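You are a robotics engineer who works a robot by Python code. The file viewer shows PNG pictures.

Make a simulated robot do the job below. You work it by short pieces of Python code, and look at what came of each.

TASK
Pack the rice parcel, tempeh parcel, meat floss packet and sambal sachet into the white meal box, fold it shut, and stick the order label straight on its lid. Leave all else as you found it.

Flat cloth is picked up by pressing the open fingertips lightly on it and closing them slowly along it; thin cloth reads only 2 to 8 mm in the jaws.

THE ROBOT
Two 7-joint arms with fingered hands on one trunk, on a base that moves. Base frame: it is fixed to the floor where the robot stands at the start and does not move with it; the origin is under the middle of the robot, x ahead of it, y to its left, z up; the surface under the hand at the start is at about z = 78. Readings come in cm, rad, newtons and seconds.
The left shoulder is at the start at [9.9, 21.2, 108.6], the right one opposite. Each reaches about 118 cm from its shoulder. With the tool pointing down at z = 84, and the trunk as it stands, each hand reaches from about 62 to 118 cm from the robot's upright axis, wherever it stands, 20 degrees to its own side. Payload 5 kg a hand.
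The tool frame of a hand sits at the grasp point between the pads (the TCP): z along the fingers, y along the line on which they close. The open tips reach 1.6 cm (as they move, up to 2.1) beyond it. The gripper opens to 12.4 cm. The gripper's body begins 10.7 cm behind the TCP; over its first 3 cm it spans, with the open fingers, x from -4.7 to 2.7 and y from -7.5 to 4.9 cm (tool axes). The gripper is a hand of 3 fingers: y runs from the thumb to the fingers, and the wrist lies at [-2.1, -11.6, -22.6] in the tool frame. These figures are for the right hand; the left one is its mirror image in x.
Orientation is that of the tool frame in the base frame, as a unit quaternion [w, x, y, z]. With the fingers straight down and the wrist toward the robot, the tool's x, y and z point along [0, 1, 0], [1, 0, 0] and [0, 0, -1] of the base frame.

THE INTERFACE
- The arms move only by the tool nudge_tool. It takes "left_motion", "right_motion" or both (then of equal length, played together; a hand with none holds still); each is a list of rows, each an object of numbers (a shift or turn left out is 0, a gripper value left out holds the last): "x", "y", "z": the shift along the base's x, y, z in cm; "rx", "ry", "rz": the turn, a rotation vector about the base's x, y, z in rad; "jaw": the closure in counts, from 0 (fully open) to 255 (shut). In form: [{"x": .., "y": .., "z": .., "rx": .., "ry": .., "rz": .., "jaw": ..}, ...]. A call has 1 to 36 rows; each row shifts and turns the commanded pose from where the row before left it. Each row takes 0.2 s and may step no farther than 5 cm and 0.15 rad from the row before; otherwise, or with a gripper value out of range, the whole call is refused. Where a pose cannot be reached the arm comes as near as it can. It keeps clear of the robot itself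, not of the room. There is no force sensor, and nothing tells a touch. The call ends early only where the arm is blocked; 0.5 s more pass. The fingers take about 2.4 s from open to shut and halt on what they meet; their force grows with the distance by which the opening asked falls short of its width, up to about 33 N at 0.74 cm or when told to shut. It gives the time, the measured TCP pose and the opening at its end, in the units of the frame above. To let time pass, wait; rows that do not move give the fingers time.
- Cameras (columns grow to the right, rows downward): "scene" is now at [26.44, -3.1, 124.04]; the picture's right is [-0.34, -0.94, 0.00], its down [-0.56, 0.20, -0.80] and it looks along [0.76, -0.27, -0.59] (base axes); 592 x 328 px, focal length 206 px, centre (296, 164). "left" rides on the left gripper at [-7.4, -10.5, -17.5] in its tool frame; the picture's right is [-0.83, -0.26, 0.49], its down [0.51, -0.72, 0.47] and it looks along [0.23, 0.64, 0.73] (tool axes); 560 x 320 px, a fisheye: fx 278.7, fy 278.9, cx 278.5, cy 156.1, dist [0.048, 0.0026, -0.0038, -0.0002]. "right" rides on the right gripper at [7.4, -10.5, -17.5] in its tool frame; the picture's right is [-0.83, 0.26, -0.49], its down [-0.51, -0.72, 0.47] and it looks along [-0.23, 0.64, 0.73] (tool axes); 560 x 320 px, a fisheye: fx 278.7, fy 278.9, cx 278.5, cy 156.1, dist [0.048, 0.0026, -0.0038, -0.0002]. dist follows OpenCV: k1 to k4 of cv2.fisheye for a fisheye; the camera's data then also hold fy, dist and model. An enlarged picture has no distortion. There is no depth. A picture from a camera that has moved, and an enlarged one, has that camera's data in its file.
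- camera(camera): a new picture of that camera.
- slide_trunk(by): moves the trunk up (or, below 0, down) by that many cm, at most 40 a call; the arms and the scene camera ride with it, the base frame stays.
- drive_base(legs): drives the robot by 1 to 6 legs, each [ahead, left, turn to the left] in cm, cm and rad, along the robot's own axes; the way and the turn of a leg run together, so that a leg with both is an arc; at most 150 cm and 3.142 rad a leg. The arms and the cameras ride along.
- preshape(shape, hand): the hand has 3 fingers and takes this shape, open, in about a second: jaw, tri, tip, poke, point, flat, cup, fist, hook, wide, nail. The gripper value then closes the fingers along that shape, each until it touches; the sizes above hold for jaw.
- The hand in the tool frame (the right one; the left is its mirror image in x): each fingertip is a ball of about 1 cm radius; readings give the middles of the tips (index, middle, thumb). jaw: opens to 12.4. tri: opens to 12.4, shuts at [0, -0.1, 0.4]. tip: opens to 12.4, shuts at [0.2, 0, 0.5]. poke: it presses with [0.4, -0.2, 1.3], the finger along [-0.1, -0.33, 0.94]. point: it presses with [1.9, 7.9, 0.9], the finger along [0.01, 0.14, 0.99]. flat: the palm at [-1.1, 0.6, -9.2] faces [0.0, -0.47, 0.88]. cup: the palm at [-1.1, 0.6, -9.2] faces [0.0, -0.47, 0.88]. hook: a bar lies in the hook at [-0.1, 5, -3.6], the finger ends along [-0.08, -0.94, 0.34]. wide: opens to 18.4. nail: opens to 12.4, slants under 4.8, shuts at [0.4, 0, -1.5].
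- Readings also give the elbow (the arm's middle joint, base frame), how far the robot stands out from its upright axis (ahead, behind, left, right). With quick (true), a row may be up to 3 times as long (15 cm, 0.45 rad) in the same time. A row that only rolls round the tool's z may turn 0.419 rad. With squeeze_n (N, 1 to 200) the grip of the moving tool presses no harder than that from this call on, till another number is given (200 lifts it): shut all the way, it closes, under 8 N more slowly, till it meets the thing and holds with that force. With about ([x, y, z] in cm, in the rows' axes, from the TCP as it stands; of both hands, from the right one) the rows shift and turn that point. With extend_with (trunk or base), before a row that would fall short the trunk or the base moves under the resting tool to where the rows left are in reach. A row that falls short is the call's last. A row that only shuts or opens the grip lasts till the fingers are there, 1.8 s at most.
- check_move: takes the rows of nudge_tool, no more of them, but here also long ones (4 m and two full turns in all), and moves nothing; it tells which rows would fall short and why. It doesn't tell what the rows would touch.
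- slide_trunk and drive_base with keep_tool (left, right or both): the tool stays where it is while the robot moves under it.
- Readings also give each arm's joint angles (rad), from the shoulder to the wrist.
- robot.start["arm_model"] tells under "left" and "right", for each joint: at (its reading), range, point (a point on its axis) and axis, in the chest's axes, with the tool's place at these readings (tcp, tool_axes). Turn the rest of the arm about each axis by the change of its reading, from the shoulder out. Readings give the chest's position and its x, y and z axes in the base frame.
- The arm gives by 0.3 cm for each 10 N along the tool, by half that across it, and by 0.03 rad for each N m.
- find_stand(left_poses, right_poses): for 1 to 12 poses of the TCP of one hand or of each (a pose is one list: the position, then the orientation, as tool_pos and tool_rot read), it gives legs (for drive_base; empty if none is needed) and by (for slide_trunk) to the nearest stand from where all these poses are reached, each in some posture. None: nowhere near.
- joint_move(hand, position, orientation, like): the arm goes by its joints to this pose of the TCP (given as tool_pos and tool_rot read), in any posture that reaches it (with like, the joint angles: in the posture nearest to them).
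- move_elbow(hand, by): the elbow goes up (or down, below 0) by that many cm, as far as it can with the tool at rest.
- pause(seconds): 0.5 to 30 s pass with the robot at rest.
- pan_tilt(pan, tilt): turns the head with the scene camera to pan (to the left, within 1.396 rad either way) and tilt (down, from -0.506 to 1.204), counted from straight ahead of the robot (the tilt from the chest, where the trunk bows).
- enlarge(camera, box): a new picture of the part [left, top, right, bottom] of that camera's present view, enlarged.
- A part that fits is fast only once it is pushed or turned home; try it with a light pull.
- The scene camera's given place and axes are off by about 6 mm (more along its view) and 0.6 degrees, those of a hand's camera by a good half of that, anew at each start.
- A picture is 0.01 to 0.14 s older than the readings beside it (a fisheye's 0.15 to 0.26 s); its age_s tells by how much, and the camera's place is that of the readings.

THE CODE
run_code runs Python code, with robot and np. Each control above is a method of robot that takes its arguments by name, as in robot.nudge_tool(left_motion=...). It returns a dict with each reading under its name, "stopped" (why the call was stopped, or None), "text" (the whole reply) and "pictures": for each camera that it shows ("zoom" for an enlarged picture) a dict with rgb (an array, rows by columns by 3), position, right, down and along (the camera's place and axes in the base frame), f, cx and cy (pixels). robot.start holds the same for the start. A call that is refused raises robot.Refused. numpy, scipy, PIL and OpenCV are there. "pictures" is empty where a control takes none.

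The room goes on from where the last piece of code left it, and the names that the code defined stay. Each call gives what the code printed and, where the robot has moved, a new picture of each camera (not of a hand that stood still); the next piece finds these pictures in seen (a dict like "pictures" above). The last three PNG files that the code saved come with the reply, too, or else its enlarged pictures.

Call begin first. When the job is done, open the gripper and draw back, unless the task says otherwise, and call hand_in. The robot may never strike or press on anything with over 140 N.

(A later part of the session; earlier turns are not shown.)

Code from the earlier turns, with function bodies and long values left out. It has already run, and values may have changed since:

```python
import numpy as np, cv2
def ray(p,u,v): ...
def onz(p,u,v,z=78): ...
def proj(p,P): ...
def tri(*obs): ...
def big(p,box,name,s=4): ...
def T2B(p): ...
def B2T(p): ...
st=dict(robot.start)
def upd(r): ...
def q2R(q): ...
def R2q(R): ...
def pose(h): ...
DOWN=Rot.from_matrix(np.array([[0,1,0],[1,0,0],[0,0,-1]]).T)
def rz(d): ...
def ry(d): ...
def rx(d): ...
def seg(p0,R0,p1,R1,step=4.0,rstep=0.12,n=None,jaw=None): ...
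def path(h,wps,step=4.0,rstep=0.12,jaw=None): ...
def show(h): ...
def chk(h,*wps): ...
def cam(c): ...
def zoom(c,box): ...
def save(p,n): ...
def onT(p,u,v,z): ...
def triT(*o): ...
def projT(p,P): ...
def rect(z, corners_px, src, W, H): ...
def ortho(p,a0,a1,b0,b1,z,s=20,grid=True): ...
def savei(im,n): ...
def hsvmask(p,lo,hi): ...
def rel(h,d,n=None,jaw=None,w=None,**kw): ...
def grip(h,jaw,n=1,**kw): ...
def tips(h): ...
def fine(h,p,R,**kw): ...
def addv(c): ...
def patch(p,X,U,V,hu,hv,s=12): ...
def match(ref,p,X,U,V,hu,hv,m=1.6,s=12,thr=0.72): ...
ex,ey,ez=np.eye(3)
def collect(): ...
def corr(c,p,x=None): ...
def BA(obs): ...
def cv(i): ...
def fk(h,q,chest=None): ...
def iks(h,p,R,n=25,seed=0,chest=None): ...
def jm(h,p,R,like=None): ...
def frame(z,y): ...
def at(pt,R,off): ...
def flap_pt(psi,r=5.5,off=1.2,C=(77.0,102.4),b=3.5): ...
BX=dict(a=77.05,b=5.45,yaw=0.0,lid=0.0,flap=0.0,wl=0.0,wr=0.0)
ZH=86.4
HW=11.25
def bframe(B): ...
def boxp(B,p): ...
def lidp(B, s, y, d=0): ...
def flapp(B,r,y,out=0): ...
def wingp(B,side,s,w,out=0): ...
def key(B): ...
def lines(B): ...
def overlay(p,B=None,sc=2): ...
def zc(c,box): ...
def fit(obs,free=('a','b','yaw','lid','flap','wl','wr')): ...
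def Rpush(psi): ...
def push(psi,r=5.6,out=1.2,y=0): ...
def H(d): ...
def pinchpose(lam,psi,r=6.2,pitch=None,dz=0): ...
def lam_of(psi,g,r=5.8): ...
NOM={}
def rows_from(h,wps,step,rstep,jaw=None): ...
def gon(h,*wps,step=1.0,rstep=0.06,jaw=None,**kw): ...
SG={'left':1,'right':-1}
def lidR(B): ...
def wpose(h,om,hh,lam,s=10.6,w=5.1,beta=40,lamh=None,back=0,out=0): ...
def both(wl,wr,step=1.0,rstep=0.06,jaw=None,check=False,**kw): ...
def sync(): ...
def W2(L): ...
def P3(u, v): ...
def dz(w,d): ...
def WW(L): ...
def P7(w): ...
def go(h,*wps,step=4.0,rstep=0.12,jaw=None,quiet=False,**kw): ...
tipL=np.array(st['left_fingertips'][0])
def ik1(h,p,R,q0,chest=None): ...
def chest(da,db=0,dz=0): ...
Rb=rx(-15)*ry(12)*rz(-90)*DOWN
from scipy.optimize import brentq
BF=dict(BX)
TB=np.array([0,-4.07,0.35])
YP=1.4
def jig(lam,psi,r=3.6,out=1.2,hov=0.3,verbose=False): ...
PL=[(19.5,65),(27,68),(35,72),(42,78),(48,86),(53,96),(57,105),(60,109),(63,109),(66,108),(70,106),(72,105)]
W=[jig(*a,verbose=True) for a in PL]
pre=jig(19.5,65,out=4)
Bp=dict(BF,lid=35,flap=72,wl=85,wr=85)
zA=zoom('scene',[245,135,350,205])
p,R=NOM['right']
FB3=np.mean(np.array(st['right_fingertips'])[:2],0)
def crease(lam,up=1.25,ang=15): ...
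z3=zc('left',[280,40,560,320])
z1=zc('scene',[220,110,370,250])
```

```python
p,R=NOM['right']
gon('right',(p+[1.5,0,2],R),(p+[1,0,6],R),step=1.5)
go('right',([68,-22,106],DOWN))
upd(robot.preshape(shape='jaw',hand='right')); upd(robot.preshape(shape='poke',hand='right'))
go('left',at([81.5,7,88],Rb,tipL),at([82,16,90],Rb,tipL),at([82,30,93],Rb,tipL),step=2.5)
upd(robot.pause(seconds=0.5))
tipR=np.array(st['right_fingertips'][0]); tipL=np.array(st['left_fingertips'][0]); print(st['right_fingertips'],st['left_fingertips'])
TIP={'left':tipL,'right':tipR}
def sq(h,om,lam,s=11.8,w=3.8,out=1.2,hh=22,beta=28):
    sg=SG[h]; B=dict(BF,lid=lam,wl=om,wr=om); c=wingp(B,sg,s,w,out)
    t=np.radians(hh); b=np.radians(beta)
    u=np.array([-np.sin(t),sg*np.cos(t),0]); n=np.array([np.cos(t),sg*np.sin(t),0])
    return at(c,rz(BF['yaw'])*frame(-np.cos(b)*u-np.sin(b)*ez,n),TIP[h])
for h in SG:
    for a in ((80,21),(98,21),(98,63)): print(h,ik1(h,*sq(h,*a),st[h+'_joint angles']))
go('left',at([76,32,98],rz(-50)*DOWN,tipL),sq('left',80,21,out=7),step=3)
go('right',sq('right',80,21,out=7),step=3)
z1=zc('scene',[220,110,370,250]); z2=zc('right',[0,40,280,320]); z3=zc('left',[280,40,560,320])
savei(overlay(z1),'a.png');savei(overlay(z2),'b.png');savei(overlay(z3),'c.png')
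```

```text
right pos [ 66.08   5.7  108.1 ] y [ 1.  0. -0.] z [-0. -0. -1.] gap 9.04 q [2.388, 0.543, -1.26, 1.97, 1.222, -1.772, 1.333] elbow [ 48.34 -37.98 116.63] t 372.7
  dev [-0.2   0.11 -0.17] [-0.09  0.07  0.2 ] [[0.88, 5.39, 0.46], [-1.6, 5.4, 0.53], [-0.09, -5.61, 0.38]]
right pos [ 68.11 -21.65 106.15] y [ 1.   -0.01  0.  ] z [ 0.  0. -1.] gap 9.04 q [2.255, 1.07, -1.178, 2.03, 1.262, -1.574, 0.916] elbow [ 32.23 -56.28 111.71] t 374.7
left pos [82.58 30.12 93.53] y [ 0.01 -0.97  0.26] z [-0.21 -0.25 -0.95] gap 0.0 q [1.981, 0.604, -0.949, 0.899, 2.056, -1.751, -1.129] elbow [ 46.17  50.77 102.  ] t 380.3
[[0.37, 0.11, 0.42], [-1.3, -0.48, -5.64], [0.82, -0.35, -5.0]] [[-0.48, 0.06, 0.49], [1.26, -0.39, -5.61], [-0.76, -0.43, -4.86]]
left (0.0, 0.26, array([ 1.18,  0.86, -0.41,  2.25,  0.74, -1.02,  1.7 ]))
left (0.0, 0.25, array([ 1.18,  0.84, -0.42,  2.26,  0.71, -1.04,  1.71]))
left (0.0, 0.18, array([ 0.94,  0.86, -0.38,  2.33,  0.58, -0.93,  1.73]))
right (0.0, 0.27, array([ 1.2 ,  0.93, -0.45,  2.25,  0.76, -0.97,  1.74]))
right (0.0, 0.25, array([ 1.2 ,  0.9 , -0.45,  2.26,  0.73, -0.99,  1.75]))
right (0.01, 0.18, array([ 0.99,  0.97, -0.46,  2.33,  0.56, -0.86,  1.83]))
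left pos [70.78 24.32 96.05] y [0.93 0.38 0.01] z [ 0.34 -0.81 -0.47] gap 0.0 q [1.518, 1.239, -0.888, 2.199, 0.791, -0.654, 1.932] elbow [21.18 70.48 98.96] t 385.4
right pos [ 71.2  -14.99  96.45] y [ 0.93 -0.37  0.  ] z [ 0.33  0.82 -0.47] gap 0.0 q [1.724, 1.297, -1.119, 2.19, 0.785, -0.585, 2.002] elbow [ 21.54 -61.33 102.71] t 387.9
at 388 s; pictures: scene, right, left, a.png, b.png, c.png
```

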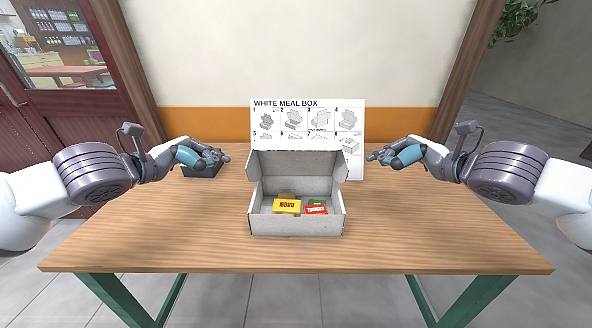

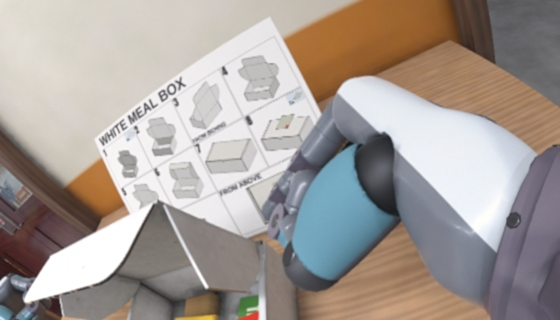

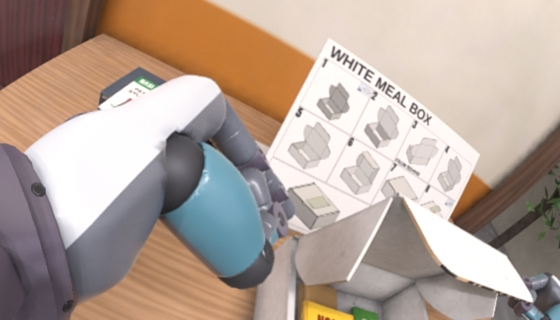

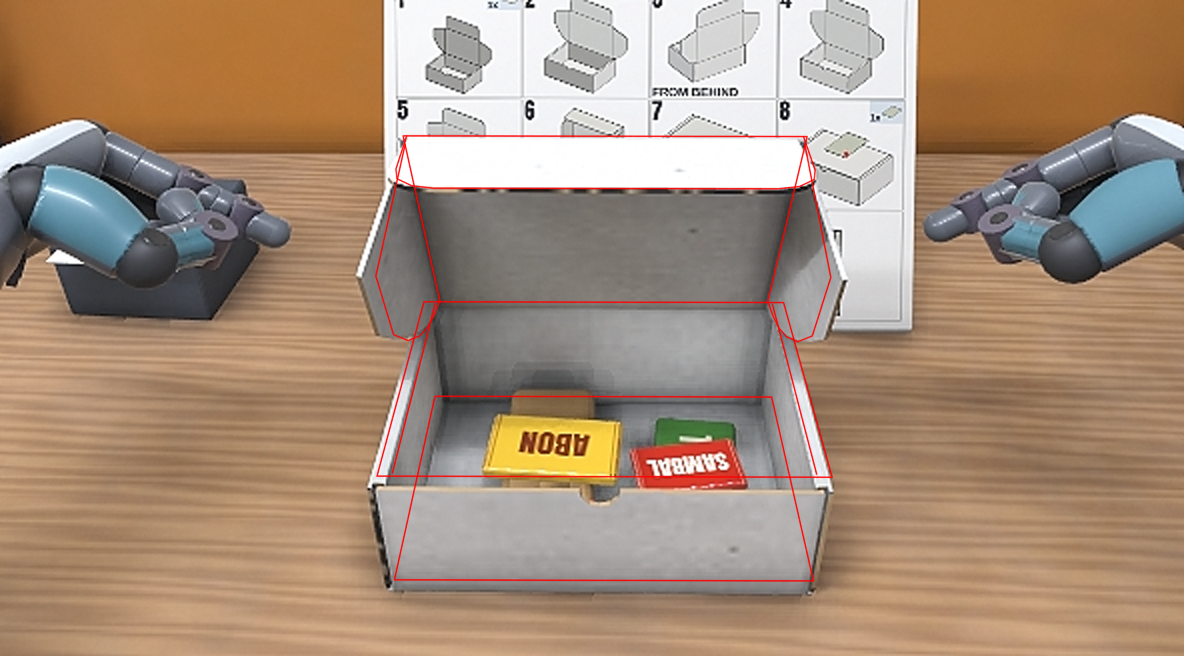

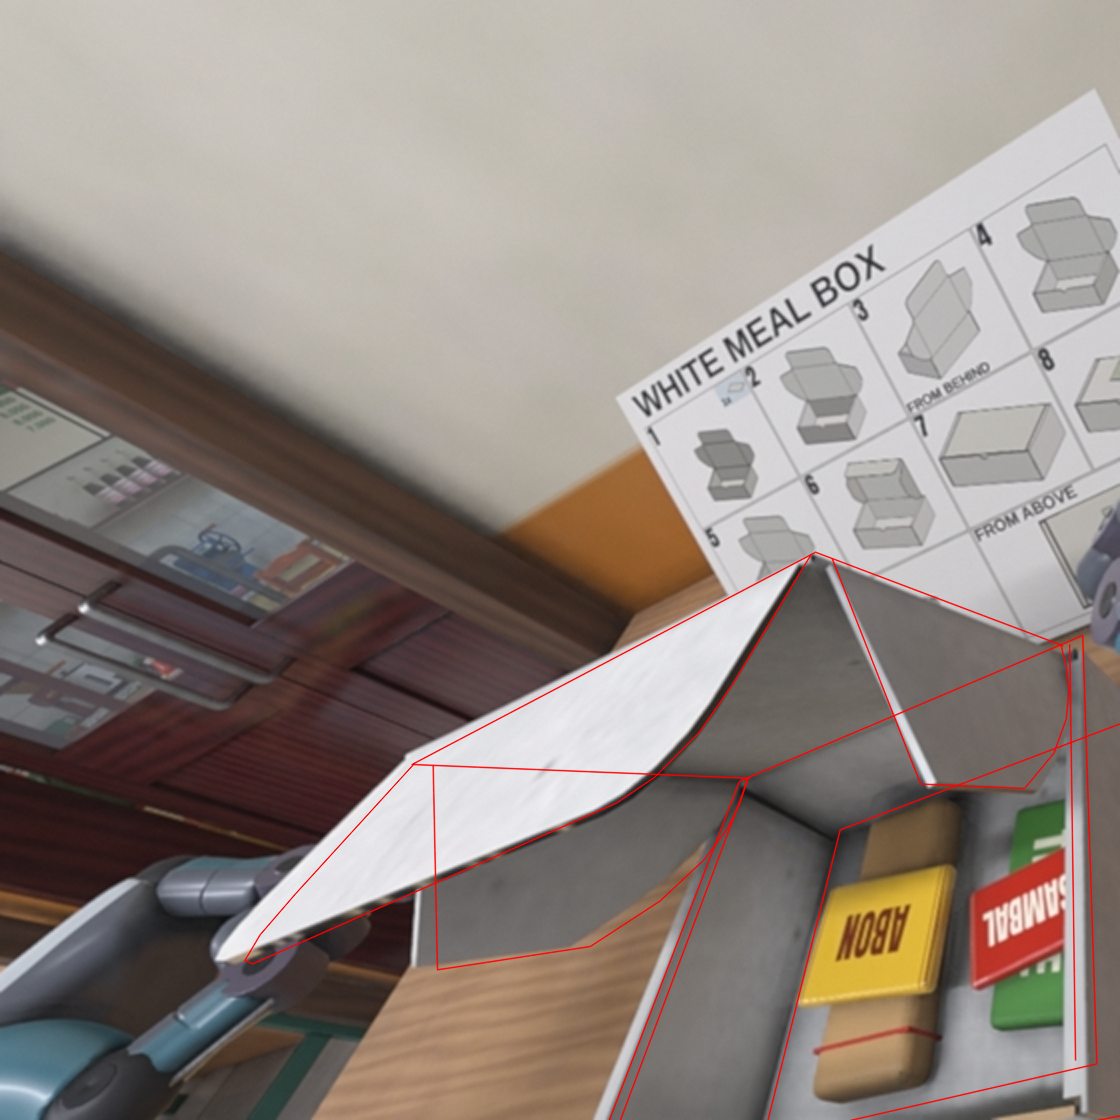

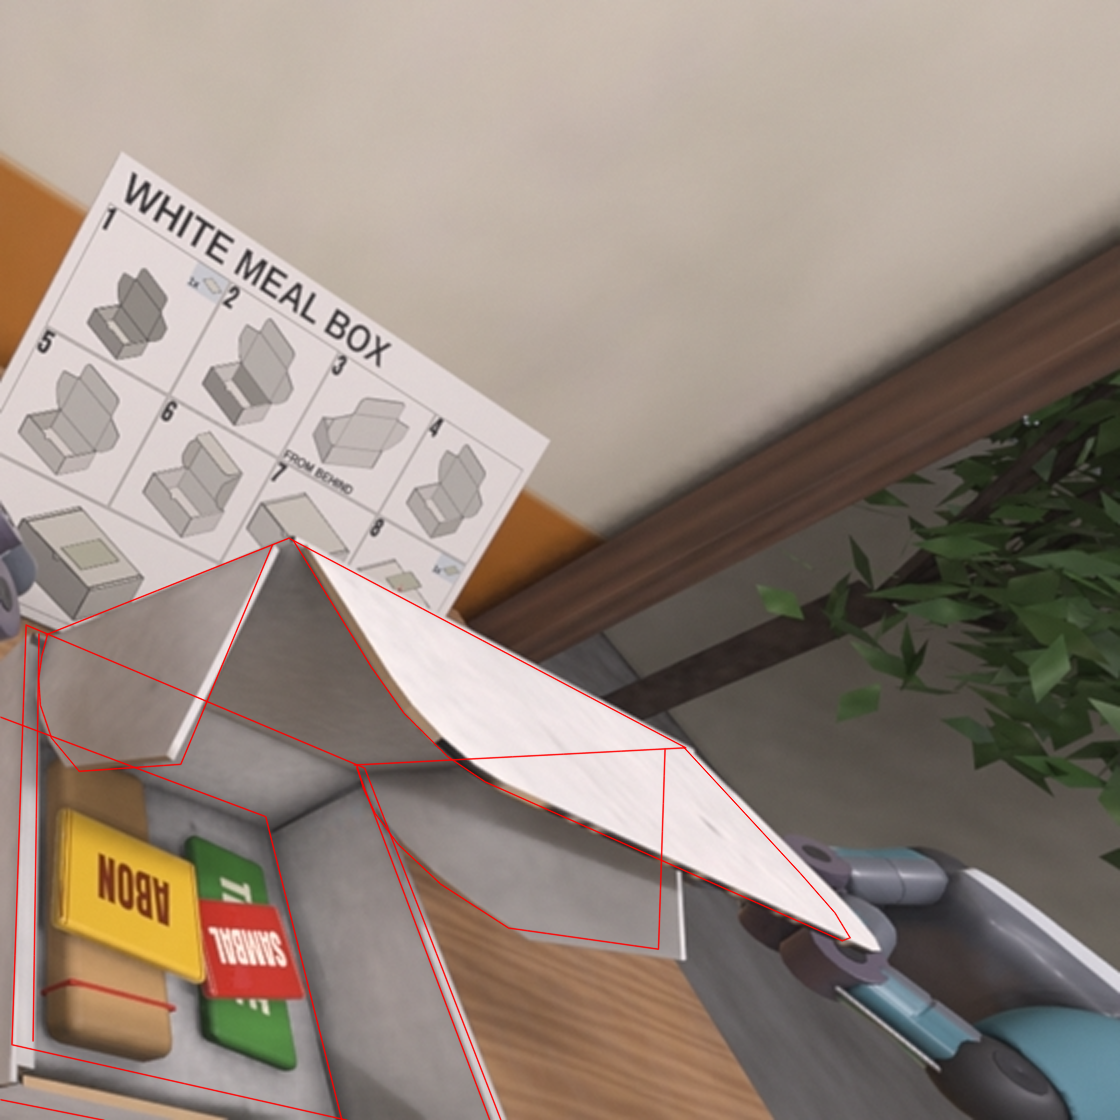

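```python
fit([(z1,H(dict(FLt=(368,488),FRt=(832,490),FLb=(388,594),FRb=(814,594),notch=(599,505),lidTR=(805,141),lidTL=(403,141),wLtip=(358,276),wRtip=(845,281)))),(z2,H(dict(lidTR=(811,557),lidTL=(408,757),wRtip=(930,786),wLtip=(414,966),hL=(741,785),hR=(1072,653)))),(z3,H(dict(lidTL=(290,541),lidTR=(688,746),wLtip=(172,759),wRtip=(683,959),hL=(35,636),hR=(364,772))))],free=('a','b','yaw','lid','wl','wr'))
BF=dict(BX); l0=BX['lid']; w0=min(BX['wl'],BX['wr'])
def SQ(L): return [[sq(h,*a,**k) for a,k in L] for h in('left','right')]
sync(); both(*SQ([((w0,l0),dict(out=2.5))]),step=1.5)
sync(); both(*SQ([((w0,l0),dict(out=1.8))]),step=1)
both(*SQ([((w0,l0),{}),((85,l0),{}),((93,l0),{}),((101,l0),{})]),step=0.35)
Bp=dict(BF,wl=101,wr=101)
z1=zc('scene',[220,110,370,250]);savei(overlay(z1,Bp),'a.png')
```

```text
{'a': 77.3, 'b': 4.8, 'yaw': -0.1, 'lid': 17.9, 'flap': 64.9, 'wl': 77.1, 'wr': 76.7} res [ 2 -3  0 -2  2 -4 -2 -2  1 -5 -1 -3  0 -4  2 -2  0 -3 -3  1 -1  3 -1 -1  1  5 -2  3  2 -1  2 -1  2  3 -1 -1  0  1 -2  0  2  4]
left pos [70.53 20.01 96.41] y [ 0.93  0.38 -0.  ] z [ 0.33 -0.82 -0.47] gap 0.0 q [1.525, 1.148, -0.876, 2.232, 0.717, -0.759, 1.993] elbow [24.41 68.56 96.7 ] t 389.1
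  dev [ 0.11  0.05 -0.06] [-0.12  0.05  0.3 ] [[-0.48, 0.06, 0.49], [1.26, -0.39, -5.61], [-0.76, -0.43, -4.86]]
right pos [ 70.34 -10.23  96.45] y [ 0.93 -0.38 -0.  ] z [ 0.33  0.82 -0.47] gap 0.0 q [1.698, 1.211, -1.082, 2.246, 0.672, -0.71, 2.107] elbow [ 24.75 -60.28 100.93] t 389.1
  dev [ 0.01 -0.03 -0.08] [ 0.05  0.16 -0.03] [[0.37, 0.11, 0.42], [-1.3, -0.48, -5.64], [0.82, -0.35, -5.0]]
left pos [70.16 19.32 96.5 ] y [ 0.93  0.37 -0.01] z [ 0.32 -0.82 -0.47] gap 0.0 q [1.55, 1.143, -0.897, 2.236, 0.724, -0.766, 1.997] elbow [24.41 68.38 96.85] t 389.9
  dev [-0.1   0.05  0.08] [-0.09  0.3  -0.12] [[-0.48, 0.06, 0.49], [1.26, -0.39, -5.61], [-0.76, -0.43, -4.86]]
right pos [70.22 -9.49 96.49] y [ 0.93 -0.38 -0.  ] z [ 0.33  0.82 -0.47] gap 0.0 q [1.712, 1.203, -1.1, 2.251, 0.651, -0.721, 2.128] elbow [ 25.11 -59.94 100.72] t 389.9
  dev [0.04 0.03 0.01] [-0.07  0.06  0.  ] [[0.37, 0.11, 0.42], [-1.3, -0.48, -5.64], [0.82, -0.35, -5.0]]
left pos [69.57 16.95 96.25] y [ 0.93  0.37 -0.01] z [ 0.33 -0.82 -0.47] gap 0.0 q [1.539, 1.101, -0.892, 2.262, 0.675, -0.82, 2.032] elbow [26.03 67.46 95.44] t 392.0
  dev [-0.04 -0.16  0.04] [-0.17  0.4   0.09] [[-0.48, 0.06, 0.49], [1.26, -0.39, -5.61], [-0.76, -0.43, -4.86]]
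right pos [69.51 -7.31 96.25] y [ 0.93 -0.38  0.  ] z [ 0.33  0.82 -0.47] gap 0.0 q [1.696, 1.161, -1.089, 2.274, 0.606, -0.777, 2.161] elbow [ 26.59 -59.13  99.55] t 392.0
  dev [-0.03  0.04 -0.03] [-0.14 -0.01 -0.05] [[0.52, 0.13, 0.42], [-1.3, -0.48, -5.64], [0.82, -0.35, -5.0]]
at 392 s; pictures: scene, right, left, a.png
```

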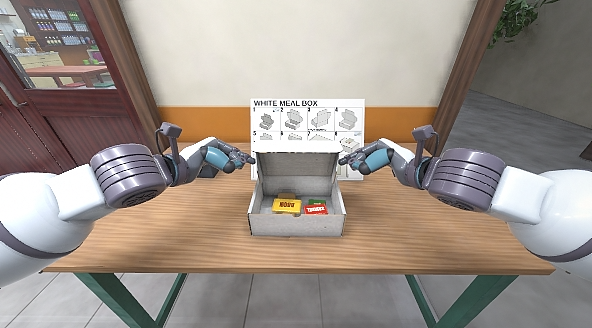

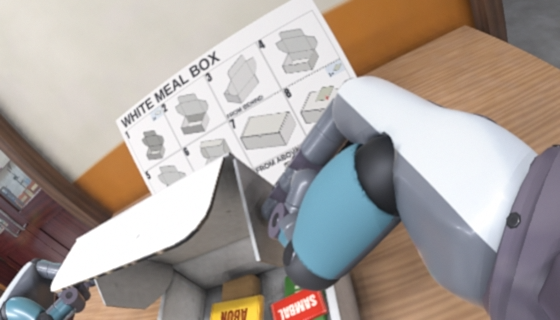

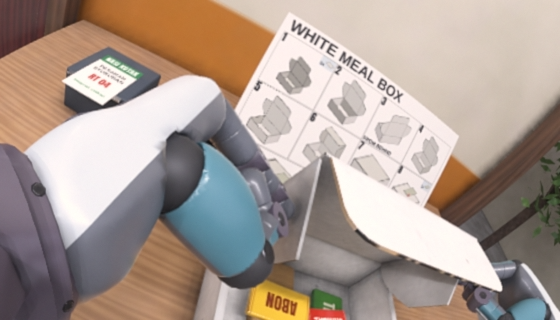

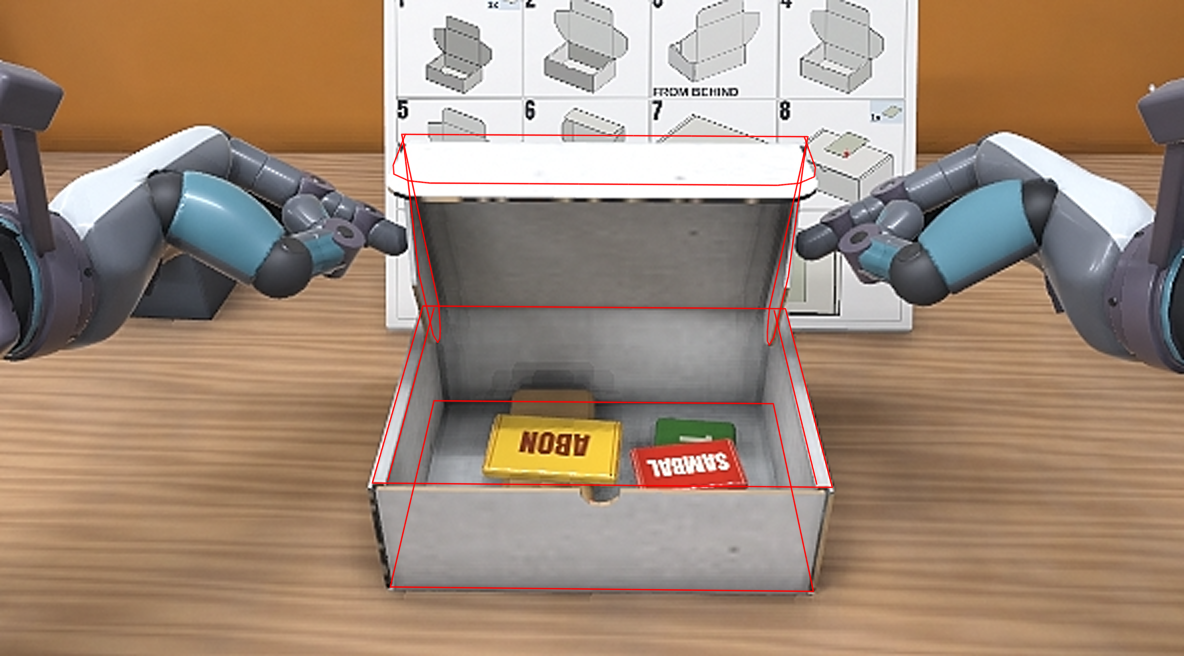

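```python
L_=[((102,l),{}) for l in (23,29,35,41,47,53,58,63)]
wl,wr=SQ(L_)
both(wl,wr,step=0.7,check=True)
both(wl[:4],wr[:4],step=0.7)
Bp=dict(BF,wl=100,wr=100,lid=41)
z1=zc('scene',[220,110,370,250]);savei(overlay(z1,Bp),'a.png')
```

```text
every row is in reach
left fingertips at the last pose, as now bent (base frame): [[66.9, -4.2, 88.3], [66.0, 1.9, 89.7], [66.1, 0.4, 91.2]]
right fingertips at the last pose, as now bent (base frame): [[59.7, -26.2, 88.2], [55.4, -30.6, 89.5], [56.4, -29.4, 91.0]]
left pos [66.18 16.96 92.61] y [ 0.93  0.37 -0.01] z [ 0.32 -0.82 -0.47] gap 0.0 q [1.421, 1.14, -0.878, 2.33, 0.553, -0.792, 2.103] elbow [23.13 68.56 94.63] t 394.3
  dev [-0.1  -0.09  0.1 ] [-0.08  0.46 -0.02] [[-0.45, 0.09, 0.5], [1.26, -0.39, -5.61], [-0.8, -0.44, -4.93]]
right pos [66.16 -7.3  92.55] y [ 0.93 -0.38  0.  ] z [ 0.33  0.82 -0.47] gap 0.0 q [1.602, 1.201, -1.1, 2.344, 0.466, -0.757, 2.251] elbow [ 24.1  -59.6   98.74] t 394.3
  dev [-0.05 -0.03 -0.02] [-0.14 -0.01 -0.05] [[0.4, 0.14, 0.32], [-1.3, -0.48, -5.64], [0.82, -0.35, -5.0]]
at 394 s; pictures: scene, right, left, a.png
```

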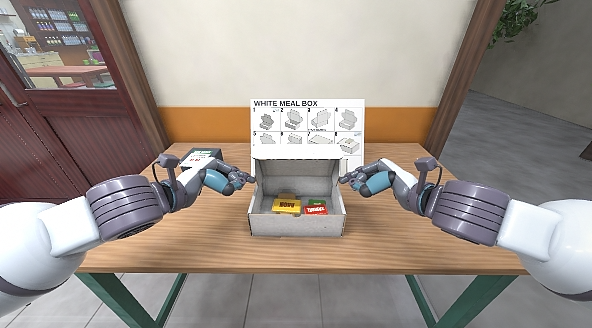

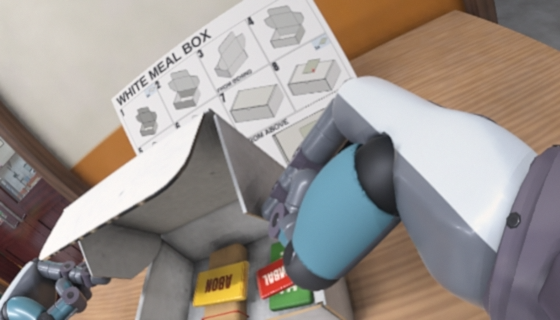

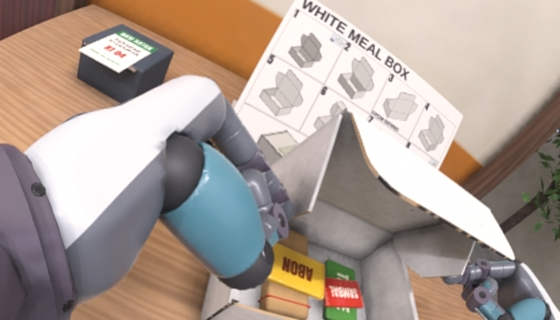

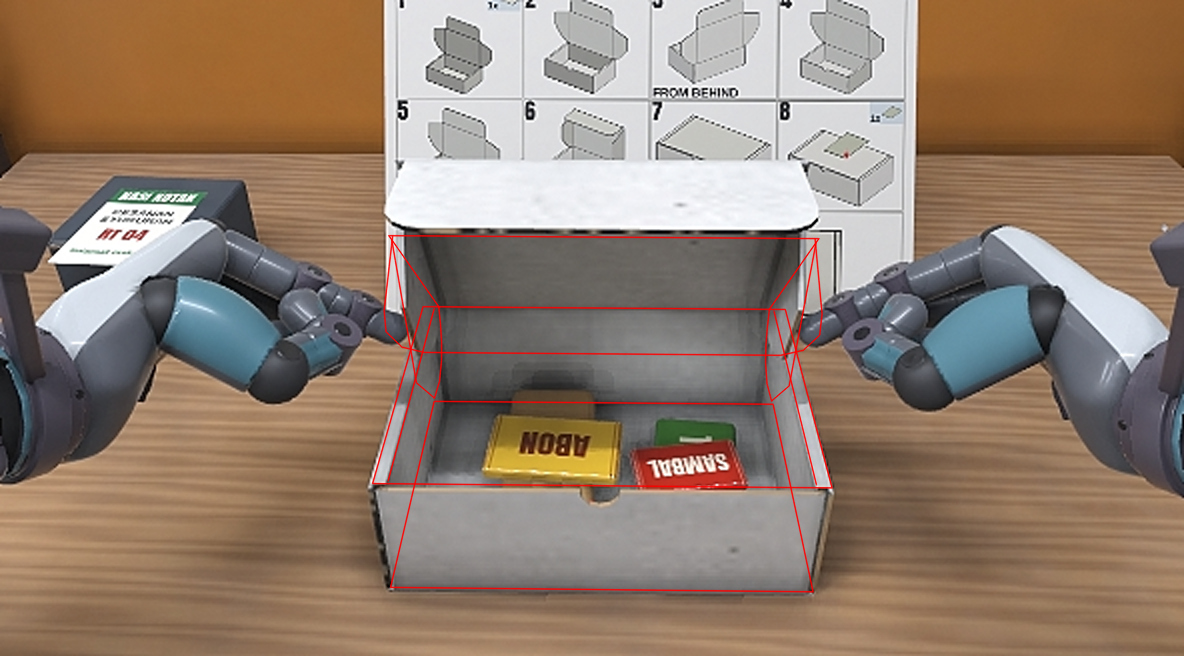

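```python
(pl,Rl),(pr,Rr)=NOM['left'],NOM['right']
both([(pl+[0.5,2.5,0.7],Rl),(pl+[2,7,3],Rl)],[(pr+[0.5,-2.5,0.7],Rr),(pr+[2,-7,3],Rr)],step=0.8)
K=dict(s=12.2,w=3.3,out=1.1,hh=10,beta=60)
wl,wr=SQ([((80,19),dict(K,out=5))])
both(wl,wr,step=2,rstep=0.1)
z1=zc('scene',[220,110,370,250]); z2=zc('right',[0,40,280,320]); z3=zc('left',[280,40,560,320])
savei(overlay(z1),'a.png');savei(overlay(z2),'b.png');savei(overlay(z3),'c.png')
```

```text
left pos [68.29 23.84 95.7 ] y [ 0.93  0.37 -0.01] z [ 0.32 -0.82 -0.47] gap 0.0 q [1.482, 1.274, -0.869, 2.255, 0.777, -0.649, 1.969] elbow [19.48 71.22 99.52] t 397.1
  dev [ 0.01 -0.21  0.19] [-0.23  0.36 -0.09] [[-0.4, 0.04, 0.39], [1.26, -0.39, -5.61], [-0.82, -0.42, -4.96]]
right pos [ 68.27 -14.33  95.4 ] y [ 0.93 -0.38  0.  ] z [ 0.33  0.82 -0.47] gap 0.0 q [1.649, 1.328, -1.075, 2.269, 0.691, -0.607, 2.091] elbow [ 19.82 -61.99 102.33] t 397.1
  dev [ 0.06 -0.05 -0.17] [-0.14 -0.01 -0.05] [[0.38, 0.1, 0.36], [-1.3, -0.48, -5.64], [0.82, -0.35, -5.0]]
left pos [71.16 22.13 97.59] y [ 0.99  0.17 -0.  ] z [ 0.08 -0.49 -0.87] gap 0.0 q [1.89, 1.052, -1.019, 2.084, 1.147, -1.199, 1.347] elbow [ 31.45  66.57 102.33] t 399.6
  dev [ 0.23 -0.07  0.25] [-0.12  0.22  0.04] [[-0.4, 0.04, 0.39], [1.26, -0.39, -5.61], [-0.82, -0.42, -4.96]]
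right pos [ 71.04 -12.36  97.13] y [ 0.98 -0.17  0.  ] z [ 0.09  0.49 -0.87] gap 0.0 q [2.033, 1.105, -1.21, 2.103, 1.15, -1.115, 1.407] elbow [ 30.86 -57.46 105.77] t 399.6
  dev [ 0.22  0.08 -0.21] [-0.   -0.29  0.21] [[0.38, 0.1, 0.36], [-1.3, -0.48, -5.64], [0.82, -0.35, -5.0]]
at 400 s; pictures: scene, right, left, a.png, b.png, c.png
```

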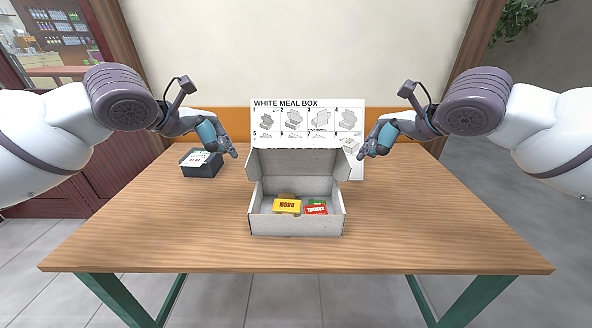

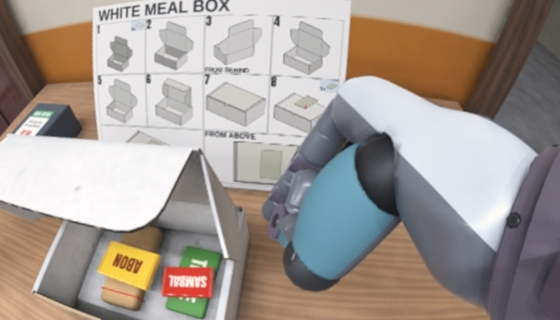

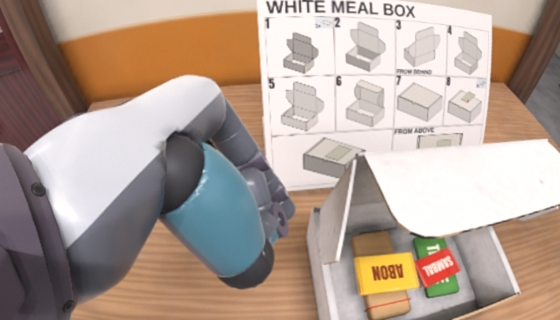

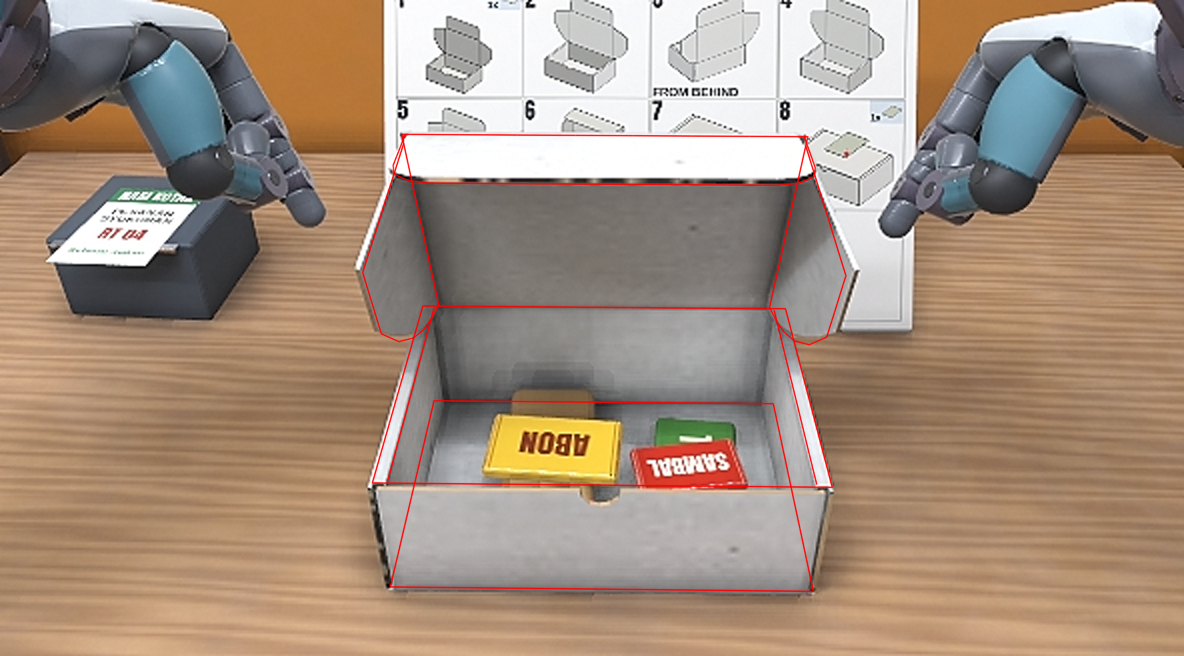

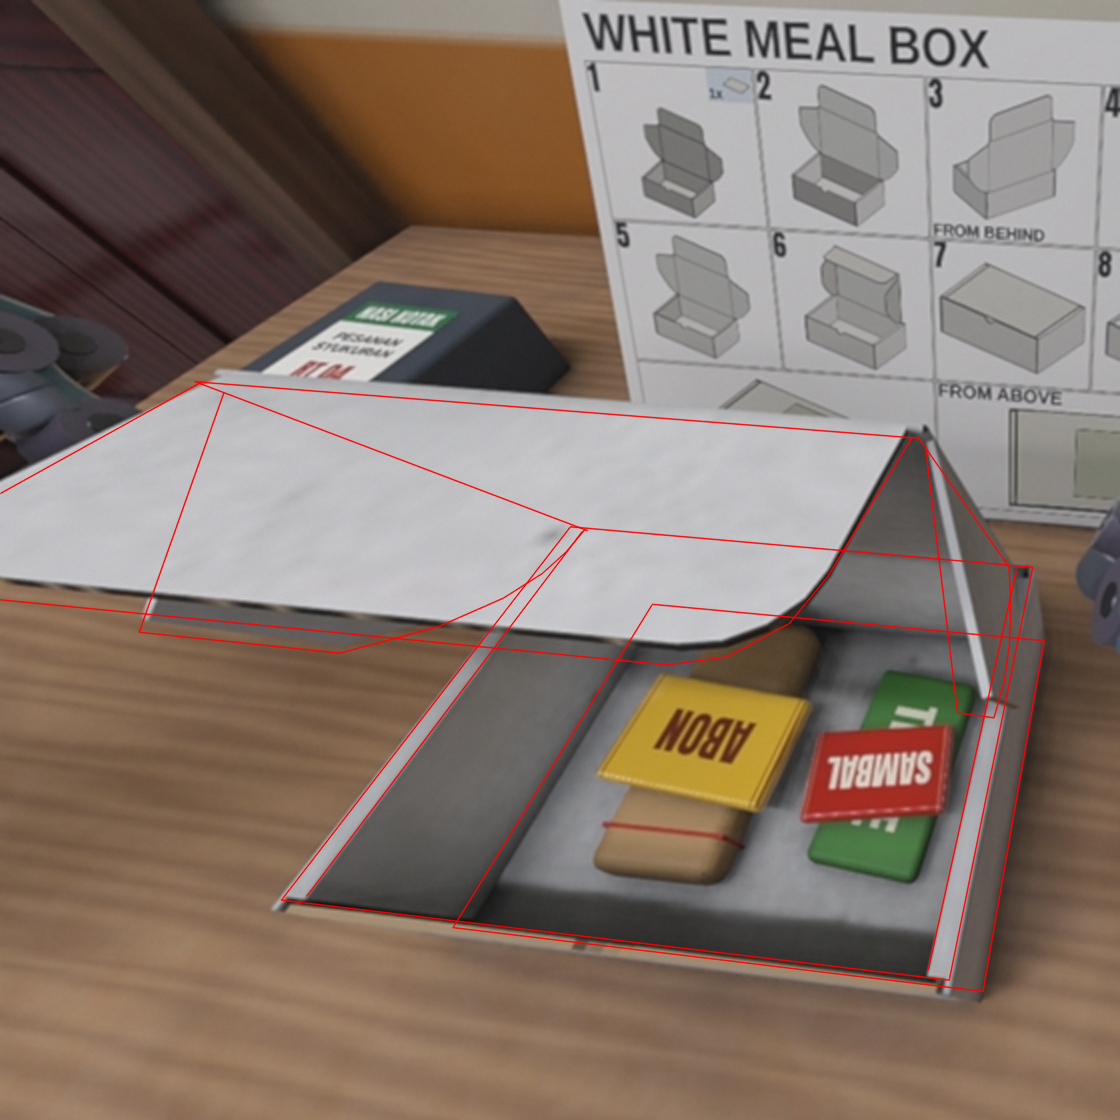

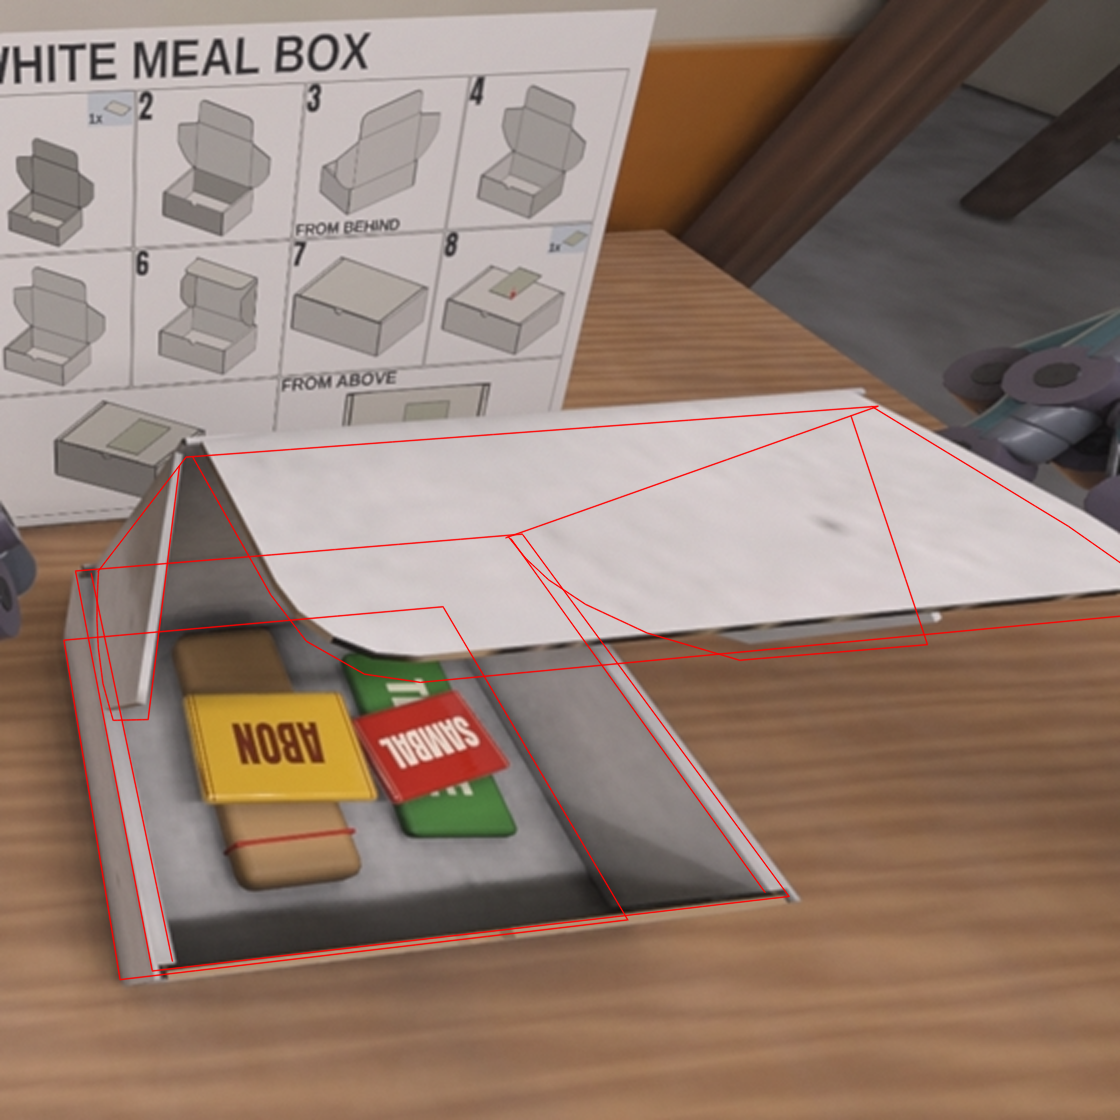

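```python
BX.update(a=77.15,lid=16.3,wl=76,wr=73); BF=dict(BX)
sync(); both(*SQ([((75,16.3),dict(K,out=2.0))]),step=1.2)
sync(); both(*SQ([((75,16.3),dict(K,out=1.6))]),step=1)
both(*SQ([((75,16.3),K),((86,16.3),K),((96,16.3),K),((106,16.3),K)]),step=0.35)
z1=zc('scene',[220,110,370,250]);savei(overlay(z1,dict(BF,wl=104,wr=104)),'b.png')
wl,wr=SQ([((107,l),K) for l in (22,28,34,40,46,52,58,64)])
both(wl,wr,step=0.7,check=True)
both(wl[:3],wr[:3],step=0.6)
z1=zc('scene',[220,110,370,250]);savei(overlay(z1,dict(BF,wl=104,wr=104,lid=34)),'a.png')
```

```text
left pos [70.9  19.61 97.3 ] y [ 0.99  0.17 -0.  ] z [ 0.08 -0.49 -0.87] gap 0.0 q [1.892, 1.005, -1.026, 2.1, 1.107, -1.229, 1.396] elbow [ 32.94  64.98 101.71] t 401.3
  dev [-0.13  0.12 -0.24] [-0.12  0.22  0.04] [[-0.4, 0.04, 0.39], [1.26, -0.39, -5.61], [-0.82, -0.42, -4.96]]
right pos [70.78 -9.73 97.67] y [ 0.98 -0.17 -0.01] z [ 0.08  0.49 -0.87] gap 0.0 q [2.042, 1.054, -1.204, 2.112, 1.131, -1.161, 1.456] elbow [ 32.72 -56.26 105.66] t 401.3
  dev [-0.14 -0.01  0.13] [0.03 0.31 0.2 ] [[0.38, 0.1, 0.36], [-1.3, -0.48, -5.64], [0.82, -0.35, -5.0]]
left pos [70.94 18.87 97.61] y [0.99 0.17 0.01] z [ 0.09 -0.49 -0.87] gap 0.0 q [1.897, 0.993, -1.028, 2.103, 1.091, -1.243, 1.405] elbow [ 33.44  64.44 101.83] t 401.9
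  dev [ 0.01 -0.23  0.09] [ 0.26 -0.34 -0.13] [[-0.4, 0.04, 0.39], [1.26, -0.39, -5.61], [-0.82, -0.42, -4.96]]
right pos [70.67 -9.32 97.45] y [ 0.98 -0.18  0.  ] z [ 0.09  0.49 -0.87] gap 0.0 q [2.039, 1.049, -1.206, 2.119, 1.108, -1.164, 1.478] elbow [ 33.24 -56.09 105.25] t 401.9
  dev [-0.15  0.01 -0.06] [-0.07 -0.22 -0.37] [[0.38, 0.1, 0.36], [-1.3, -0.48, -5.64], [0.82, -0.35, -5.0]]
left pos [70.27 16.75 97.5 ] y [0.99 0.17 0.  ] z [ 0.09 -0.49 -0.87] gap 0.0 q [1.899, 0.956, -1.031, 2.122, 1.059, -1.274, 1.45] elbow [ 34.59  63.24 101.24] t 404.0
  dev [ 0.02 -0.11  0.18] [ 0.16 -0.24  0.  ] [[-0.4, 0.04, 0.39], [1.26, -0.39, -5.61], [-0.82, -0.42, -4.96]]
right pos [70.13 -7.17 97.37] y [ 0.98 -0.18  0.01] z [ 0.1   0.49 -0.87] gap 0.0 q [2.033, 1.014, -1.204, 2.142, 1.075, -1.194, 1.527] elbow [ 34.45 -55.39 105.04] t 404.0
  dev [-0.03 -0.08  0.06] [-0.06 -0.38 -0.41] [[0.42, 0.14, 0.37], [-1.3, -0.48, -5.64], [0.82, -0.35, -5.0]]
every row is in reach
left fingertips at the last pose, as now bent (base frame): [[66.5, -4.3, 88.9], [66.6, 0.2, 93.2], [66.3, -1.9, 93.7]]
right fingertips at the last pose, as now bent (base frame): [[59.6, -25.9, 88.6], [56.9, -29.6, 93.1], [57.9, -27.7, 93.5]]
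left pos [67.27 16.63 94.94] y [0.99 0.17 0.01] z [ 0.09 -0.49 -0.87] gap 0.0 q [1.861, 0.998, -1.049, 2.208, 1.018, -1.255, 1.506] elbow [ 32.96  64.65 100.54] t 406.5
  dev [-0.03 -0.17  0.19] [ 0.25 -0.3   0.02] [[-0.44, 0.08, 0.45], [1.26, -0.39, -5.61], [-0.78, -0.56, -5.01]]
right pos [67.09 -7.14 94.76] y [ 0.98 -0.18  0.  ] z [ 0.09  0.49 -0.87] gap 0.0 q [1.986, 1.052, -1.208, 2.224, 1.023, -1.183, 1.578] elbow [ 33.13 -56.43 104.23] t 406.5
  dev [-0.13 -0.13  0.01] [-0.07 -0.22 -0.37] [[0.67, -0.41, 0.26], [-1.3, -0.48, -5.64], [0.84, -0.48, -5.04]]
at 407 s; pictures: scene, right, left, b.png, a.png
```

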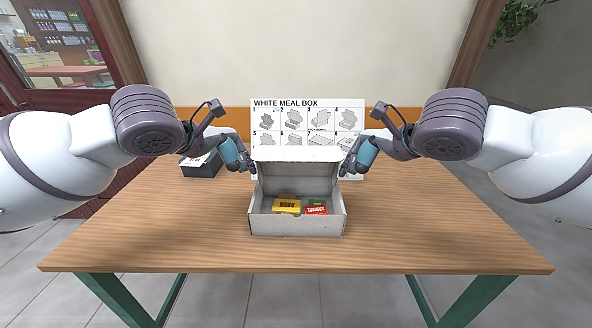

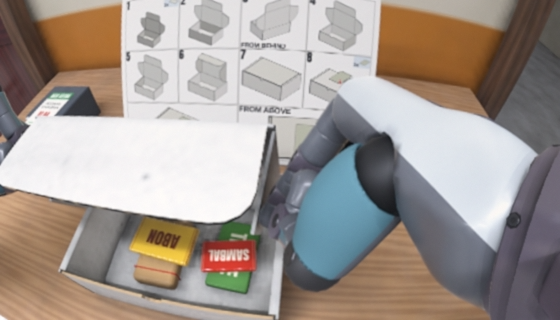

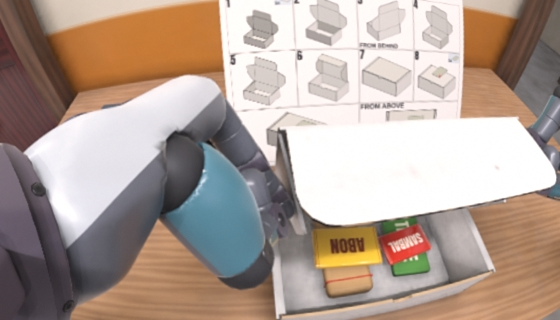

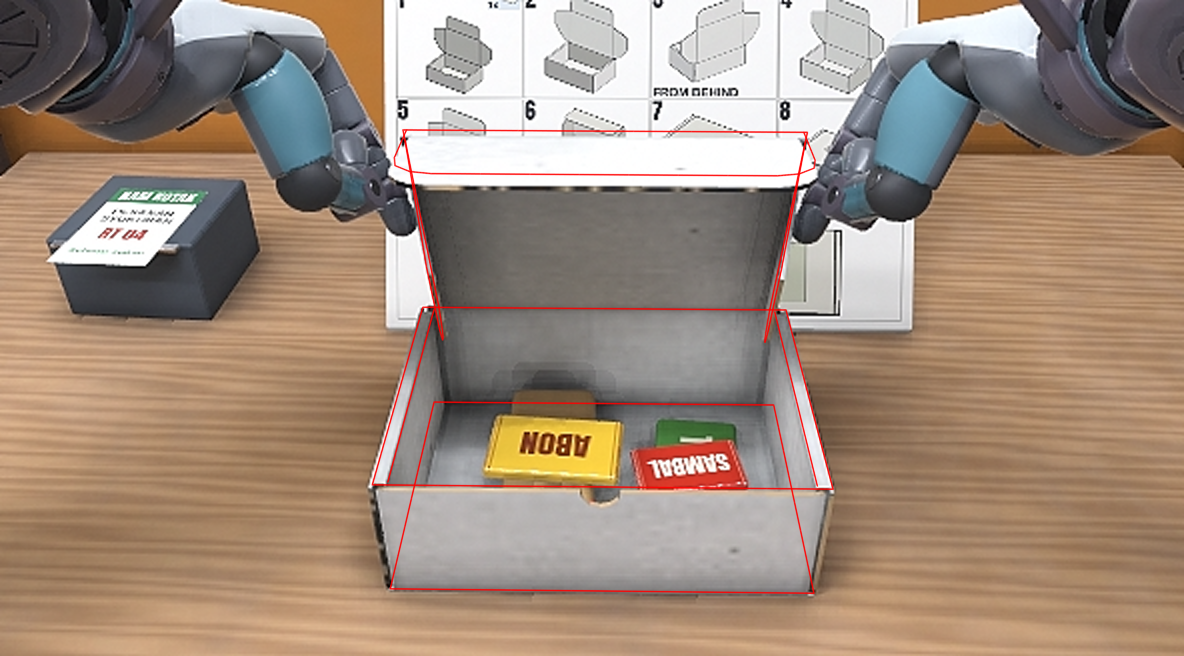

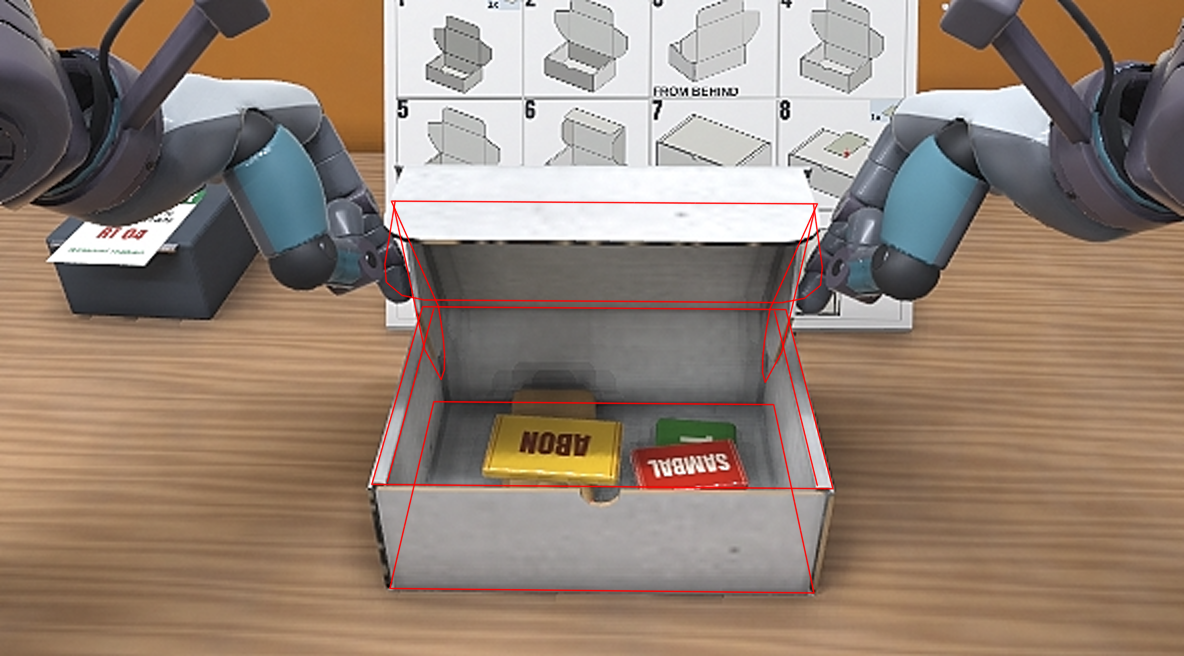

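```python
(pl,Rl),(pr,Rr)=NOM['left'],NOM['right']
both([(pl+[1.5,1,1.5],Rl),(pl+[2.5,4,2],Rl),(pl+[4,10,4],Rl)],[(pr+[1.5,-1,1.5],Rr),(pr+[2.5,-4,2],Rr),(pr+[4,-10,4],Rr)],step=1)
for h in SG: upd(robot.preshape(shape='jaw',hand=h))
upd(robot.nudge_tool(left_motion=[dict(jaw=150)]*3,right_motion=[dict(jaw=150)]*3,squeeze_n=30))
upd(robot.pause(seconds=0.5))
TP={h:np.array(st[h+'_fingertips']) for h in SG}; print(TP)
def corner(h,lam,om=101,sF=8.8,gapF=1.15,outT=1.1,yaw=22,tilt=25,pitch=None,v=False):
    sg=SG[h]; B=dict(BF,lid=lam)
    p=np.interp(lam,[16,62],[0,25]) if pitch is None else pitch
    R=rz(BF['yaw'])*ry(-p)*rz(-sg*yaw)*rx(-sg*tilt)*DOWN
    Lr=lidR(B); q=Lr.inv().apply(R.apply(TP[h]))  # lid axes: x=-d, y, z=s
    t=np.zeros(3); t[0]=gapF-min(q[0,0],q[1,0]); t[2]=sF-q[:2,2].mean()
    d=-(t[0]+q[2,0]); o=np.radians(om)
    t[1]=sg*(HW+d/np.tan(o)+outT/np.sin(o))-q[2,1]
    if v: print(h,lam,'tips(-d,y,s)',np.round(q+t,1).tolist())
    return boxp(B,[0,0,ZH])+Lr.apply(t),R
for l in(16,40,62): corner('right',l,v=True)
def CO(L): return [[corner(h,*a,**k) for a,k in L] for h in('left','right')]
sync()
both(*CO([((16.3,76),dict(outT=7,gapF=2.2)),((16.3,76),dict(gapF=2.2)),((16.3,101),{}),((40,101),{}),((62,101),{})]),step=10,rstep=.5,check=True)
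both(*CO([((16.3,76),dict(outT=7,gapF=2.2))]),step=2,rstep=.1)
z1=zc('scene',[220,110,370,250]); z2=zc('right',[0,40,280,320]); z3=zc('left',[280,40,560,320])
savei(overlay(z1),'a.png');savei(overlay(z2),'b.png');savei(overlay(z3),'c.png')
```

```text
left pos [71.37 26.61 99.26] y [0.99 0.17 0.01] z [ 0.09 -0.49 -0.87] gap 0.0 q [1.89, 1.117, -0.981, 2.051, 1.22, -1.182, 1.25] elbow [ 28.53  67.93 102.85] t 409.9
  dev [ 0.07 -0.19  0.51] [ 0.26 -0.34 -0.13] [[-0.31, 0.06, 0.39], [1.26, -0.39, -5.61], [-0.8, -0.35, -4.99]]
right pos [ 71.07 -16.77  98.67] y [ 0.98 -0.18  0.  ] z [ 0.09  0.49 -0.87] gap 0.0 q [2.042, 1.176, -1.183, 2.077, 1.23, -1.098, 1.316] elbow [ 27.69 -59.13 106.49] t 409.9
  dev [-0.14  0.25 -0.08] [-0.07 -0.22 -0.37] [[0.34, 0.1, 0.42], [-1.3, -0.48, -5.64], [0.77, -0.41, -5.01]]
{'left': array([[-0.95,  3.47,  0.53],
       [ 1.52,  3.49,  0.59],
       [ 0.01, -3.59,  0.3 ]]), 'right': array([[ 0.73,  3.51,  0.59],
       [-1.55,  3.55,  0.53],
       [ 0.08, -3.55,  0.32]])}
right 16 tips(-d,y,s) [[1.2, -8.1, 9.4], [1.7, -10.0, 8.2], [-4.9, -11.4, 11.1]]
right 40 tips(-d,y,s) [[1.2, -8.2, 9.4], [1.5, -10.1, 8.2], [-4.5, -11.5, 12.2]]
right 62 tips(-d,y,s) [[1.2, -8.3, 9.4], [1.3, -10.2, 8.2], [-3.9, -11.6, 13.2]]
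every row is in reach
left fingertips at the last pose, as now bent (base frame): [[70.0, -8.8, 91.7], [71.7, -7.2, 91.1], [65.7, -3.7, 88.9]]
right fingertips at the last pose, as now bent (base frame): [[64.9, -24.7, 92.0], [65.4, -26.8, 91.5], [58.5, -26.2, 89.2]]
left pos [73.73 22.99 95.76] y [ 0.93 -0.38 -0.  ] z [-0.16 -0.39 -0.9 ] gap 5.08 q [1.89, 0.972, -1.009, 1.792, 1.581, -1.145, 0.501] elbow [ 34.05  63.69 101.31] t 416.3
  dev [-0.11  0.01 -0.39] [-0.19  0.3  -0.02] [[-0.95, 3.47, 0.53], [1.52, 3.49, 0.59], [0.01, -3.59, 0.3]]
right pos [ 73.83 -13.74  96.23] y [0.93 0.38 0.  ] z [-0.16  0.39 -0.91] gap 5.14 q [2.002, 1.028, -1.154, 1.805, 1.637, -1.073, 0.504] elbow [ 33.9  -55.59 104.74] t 416.3
  dev [ 0.15 -0.26  0.02] [0.22 0.09 0.28] [[0.73, 3.51, 0.59], [-1.55, 3.55, 0.53], [0.08, -3.55, 0.32]]
at 416 s; pictures: scene, right, left, a.png, b.png, c.png
```

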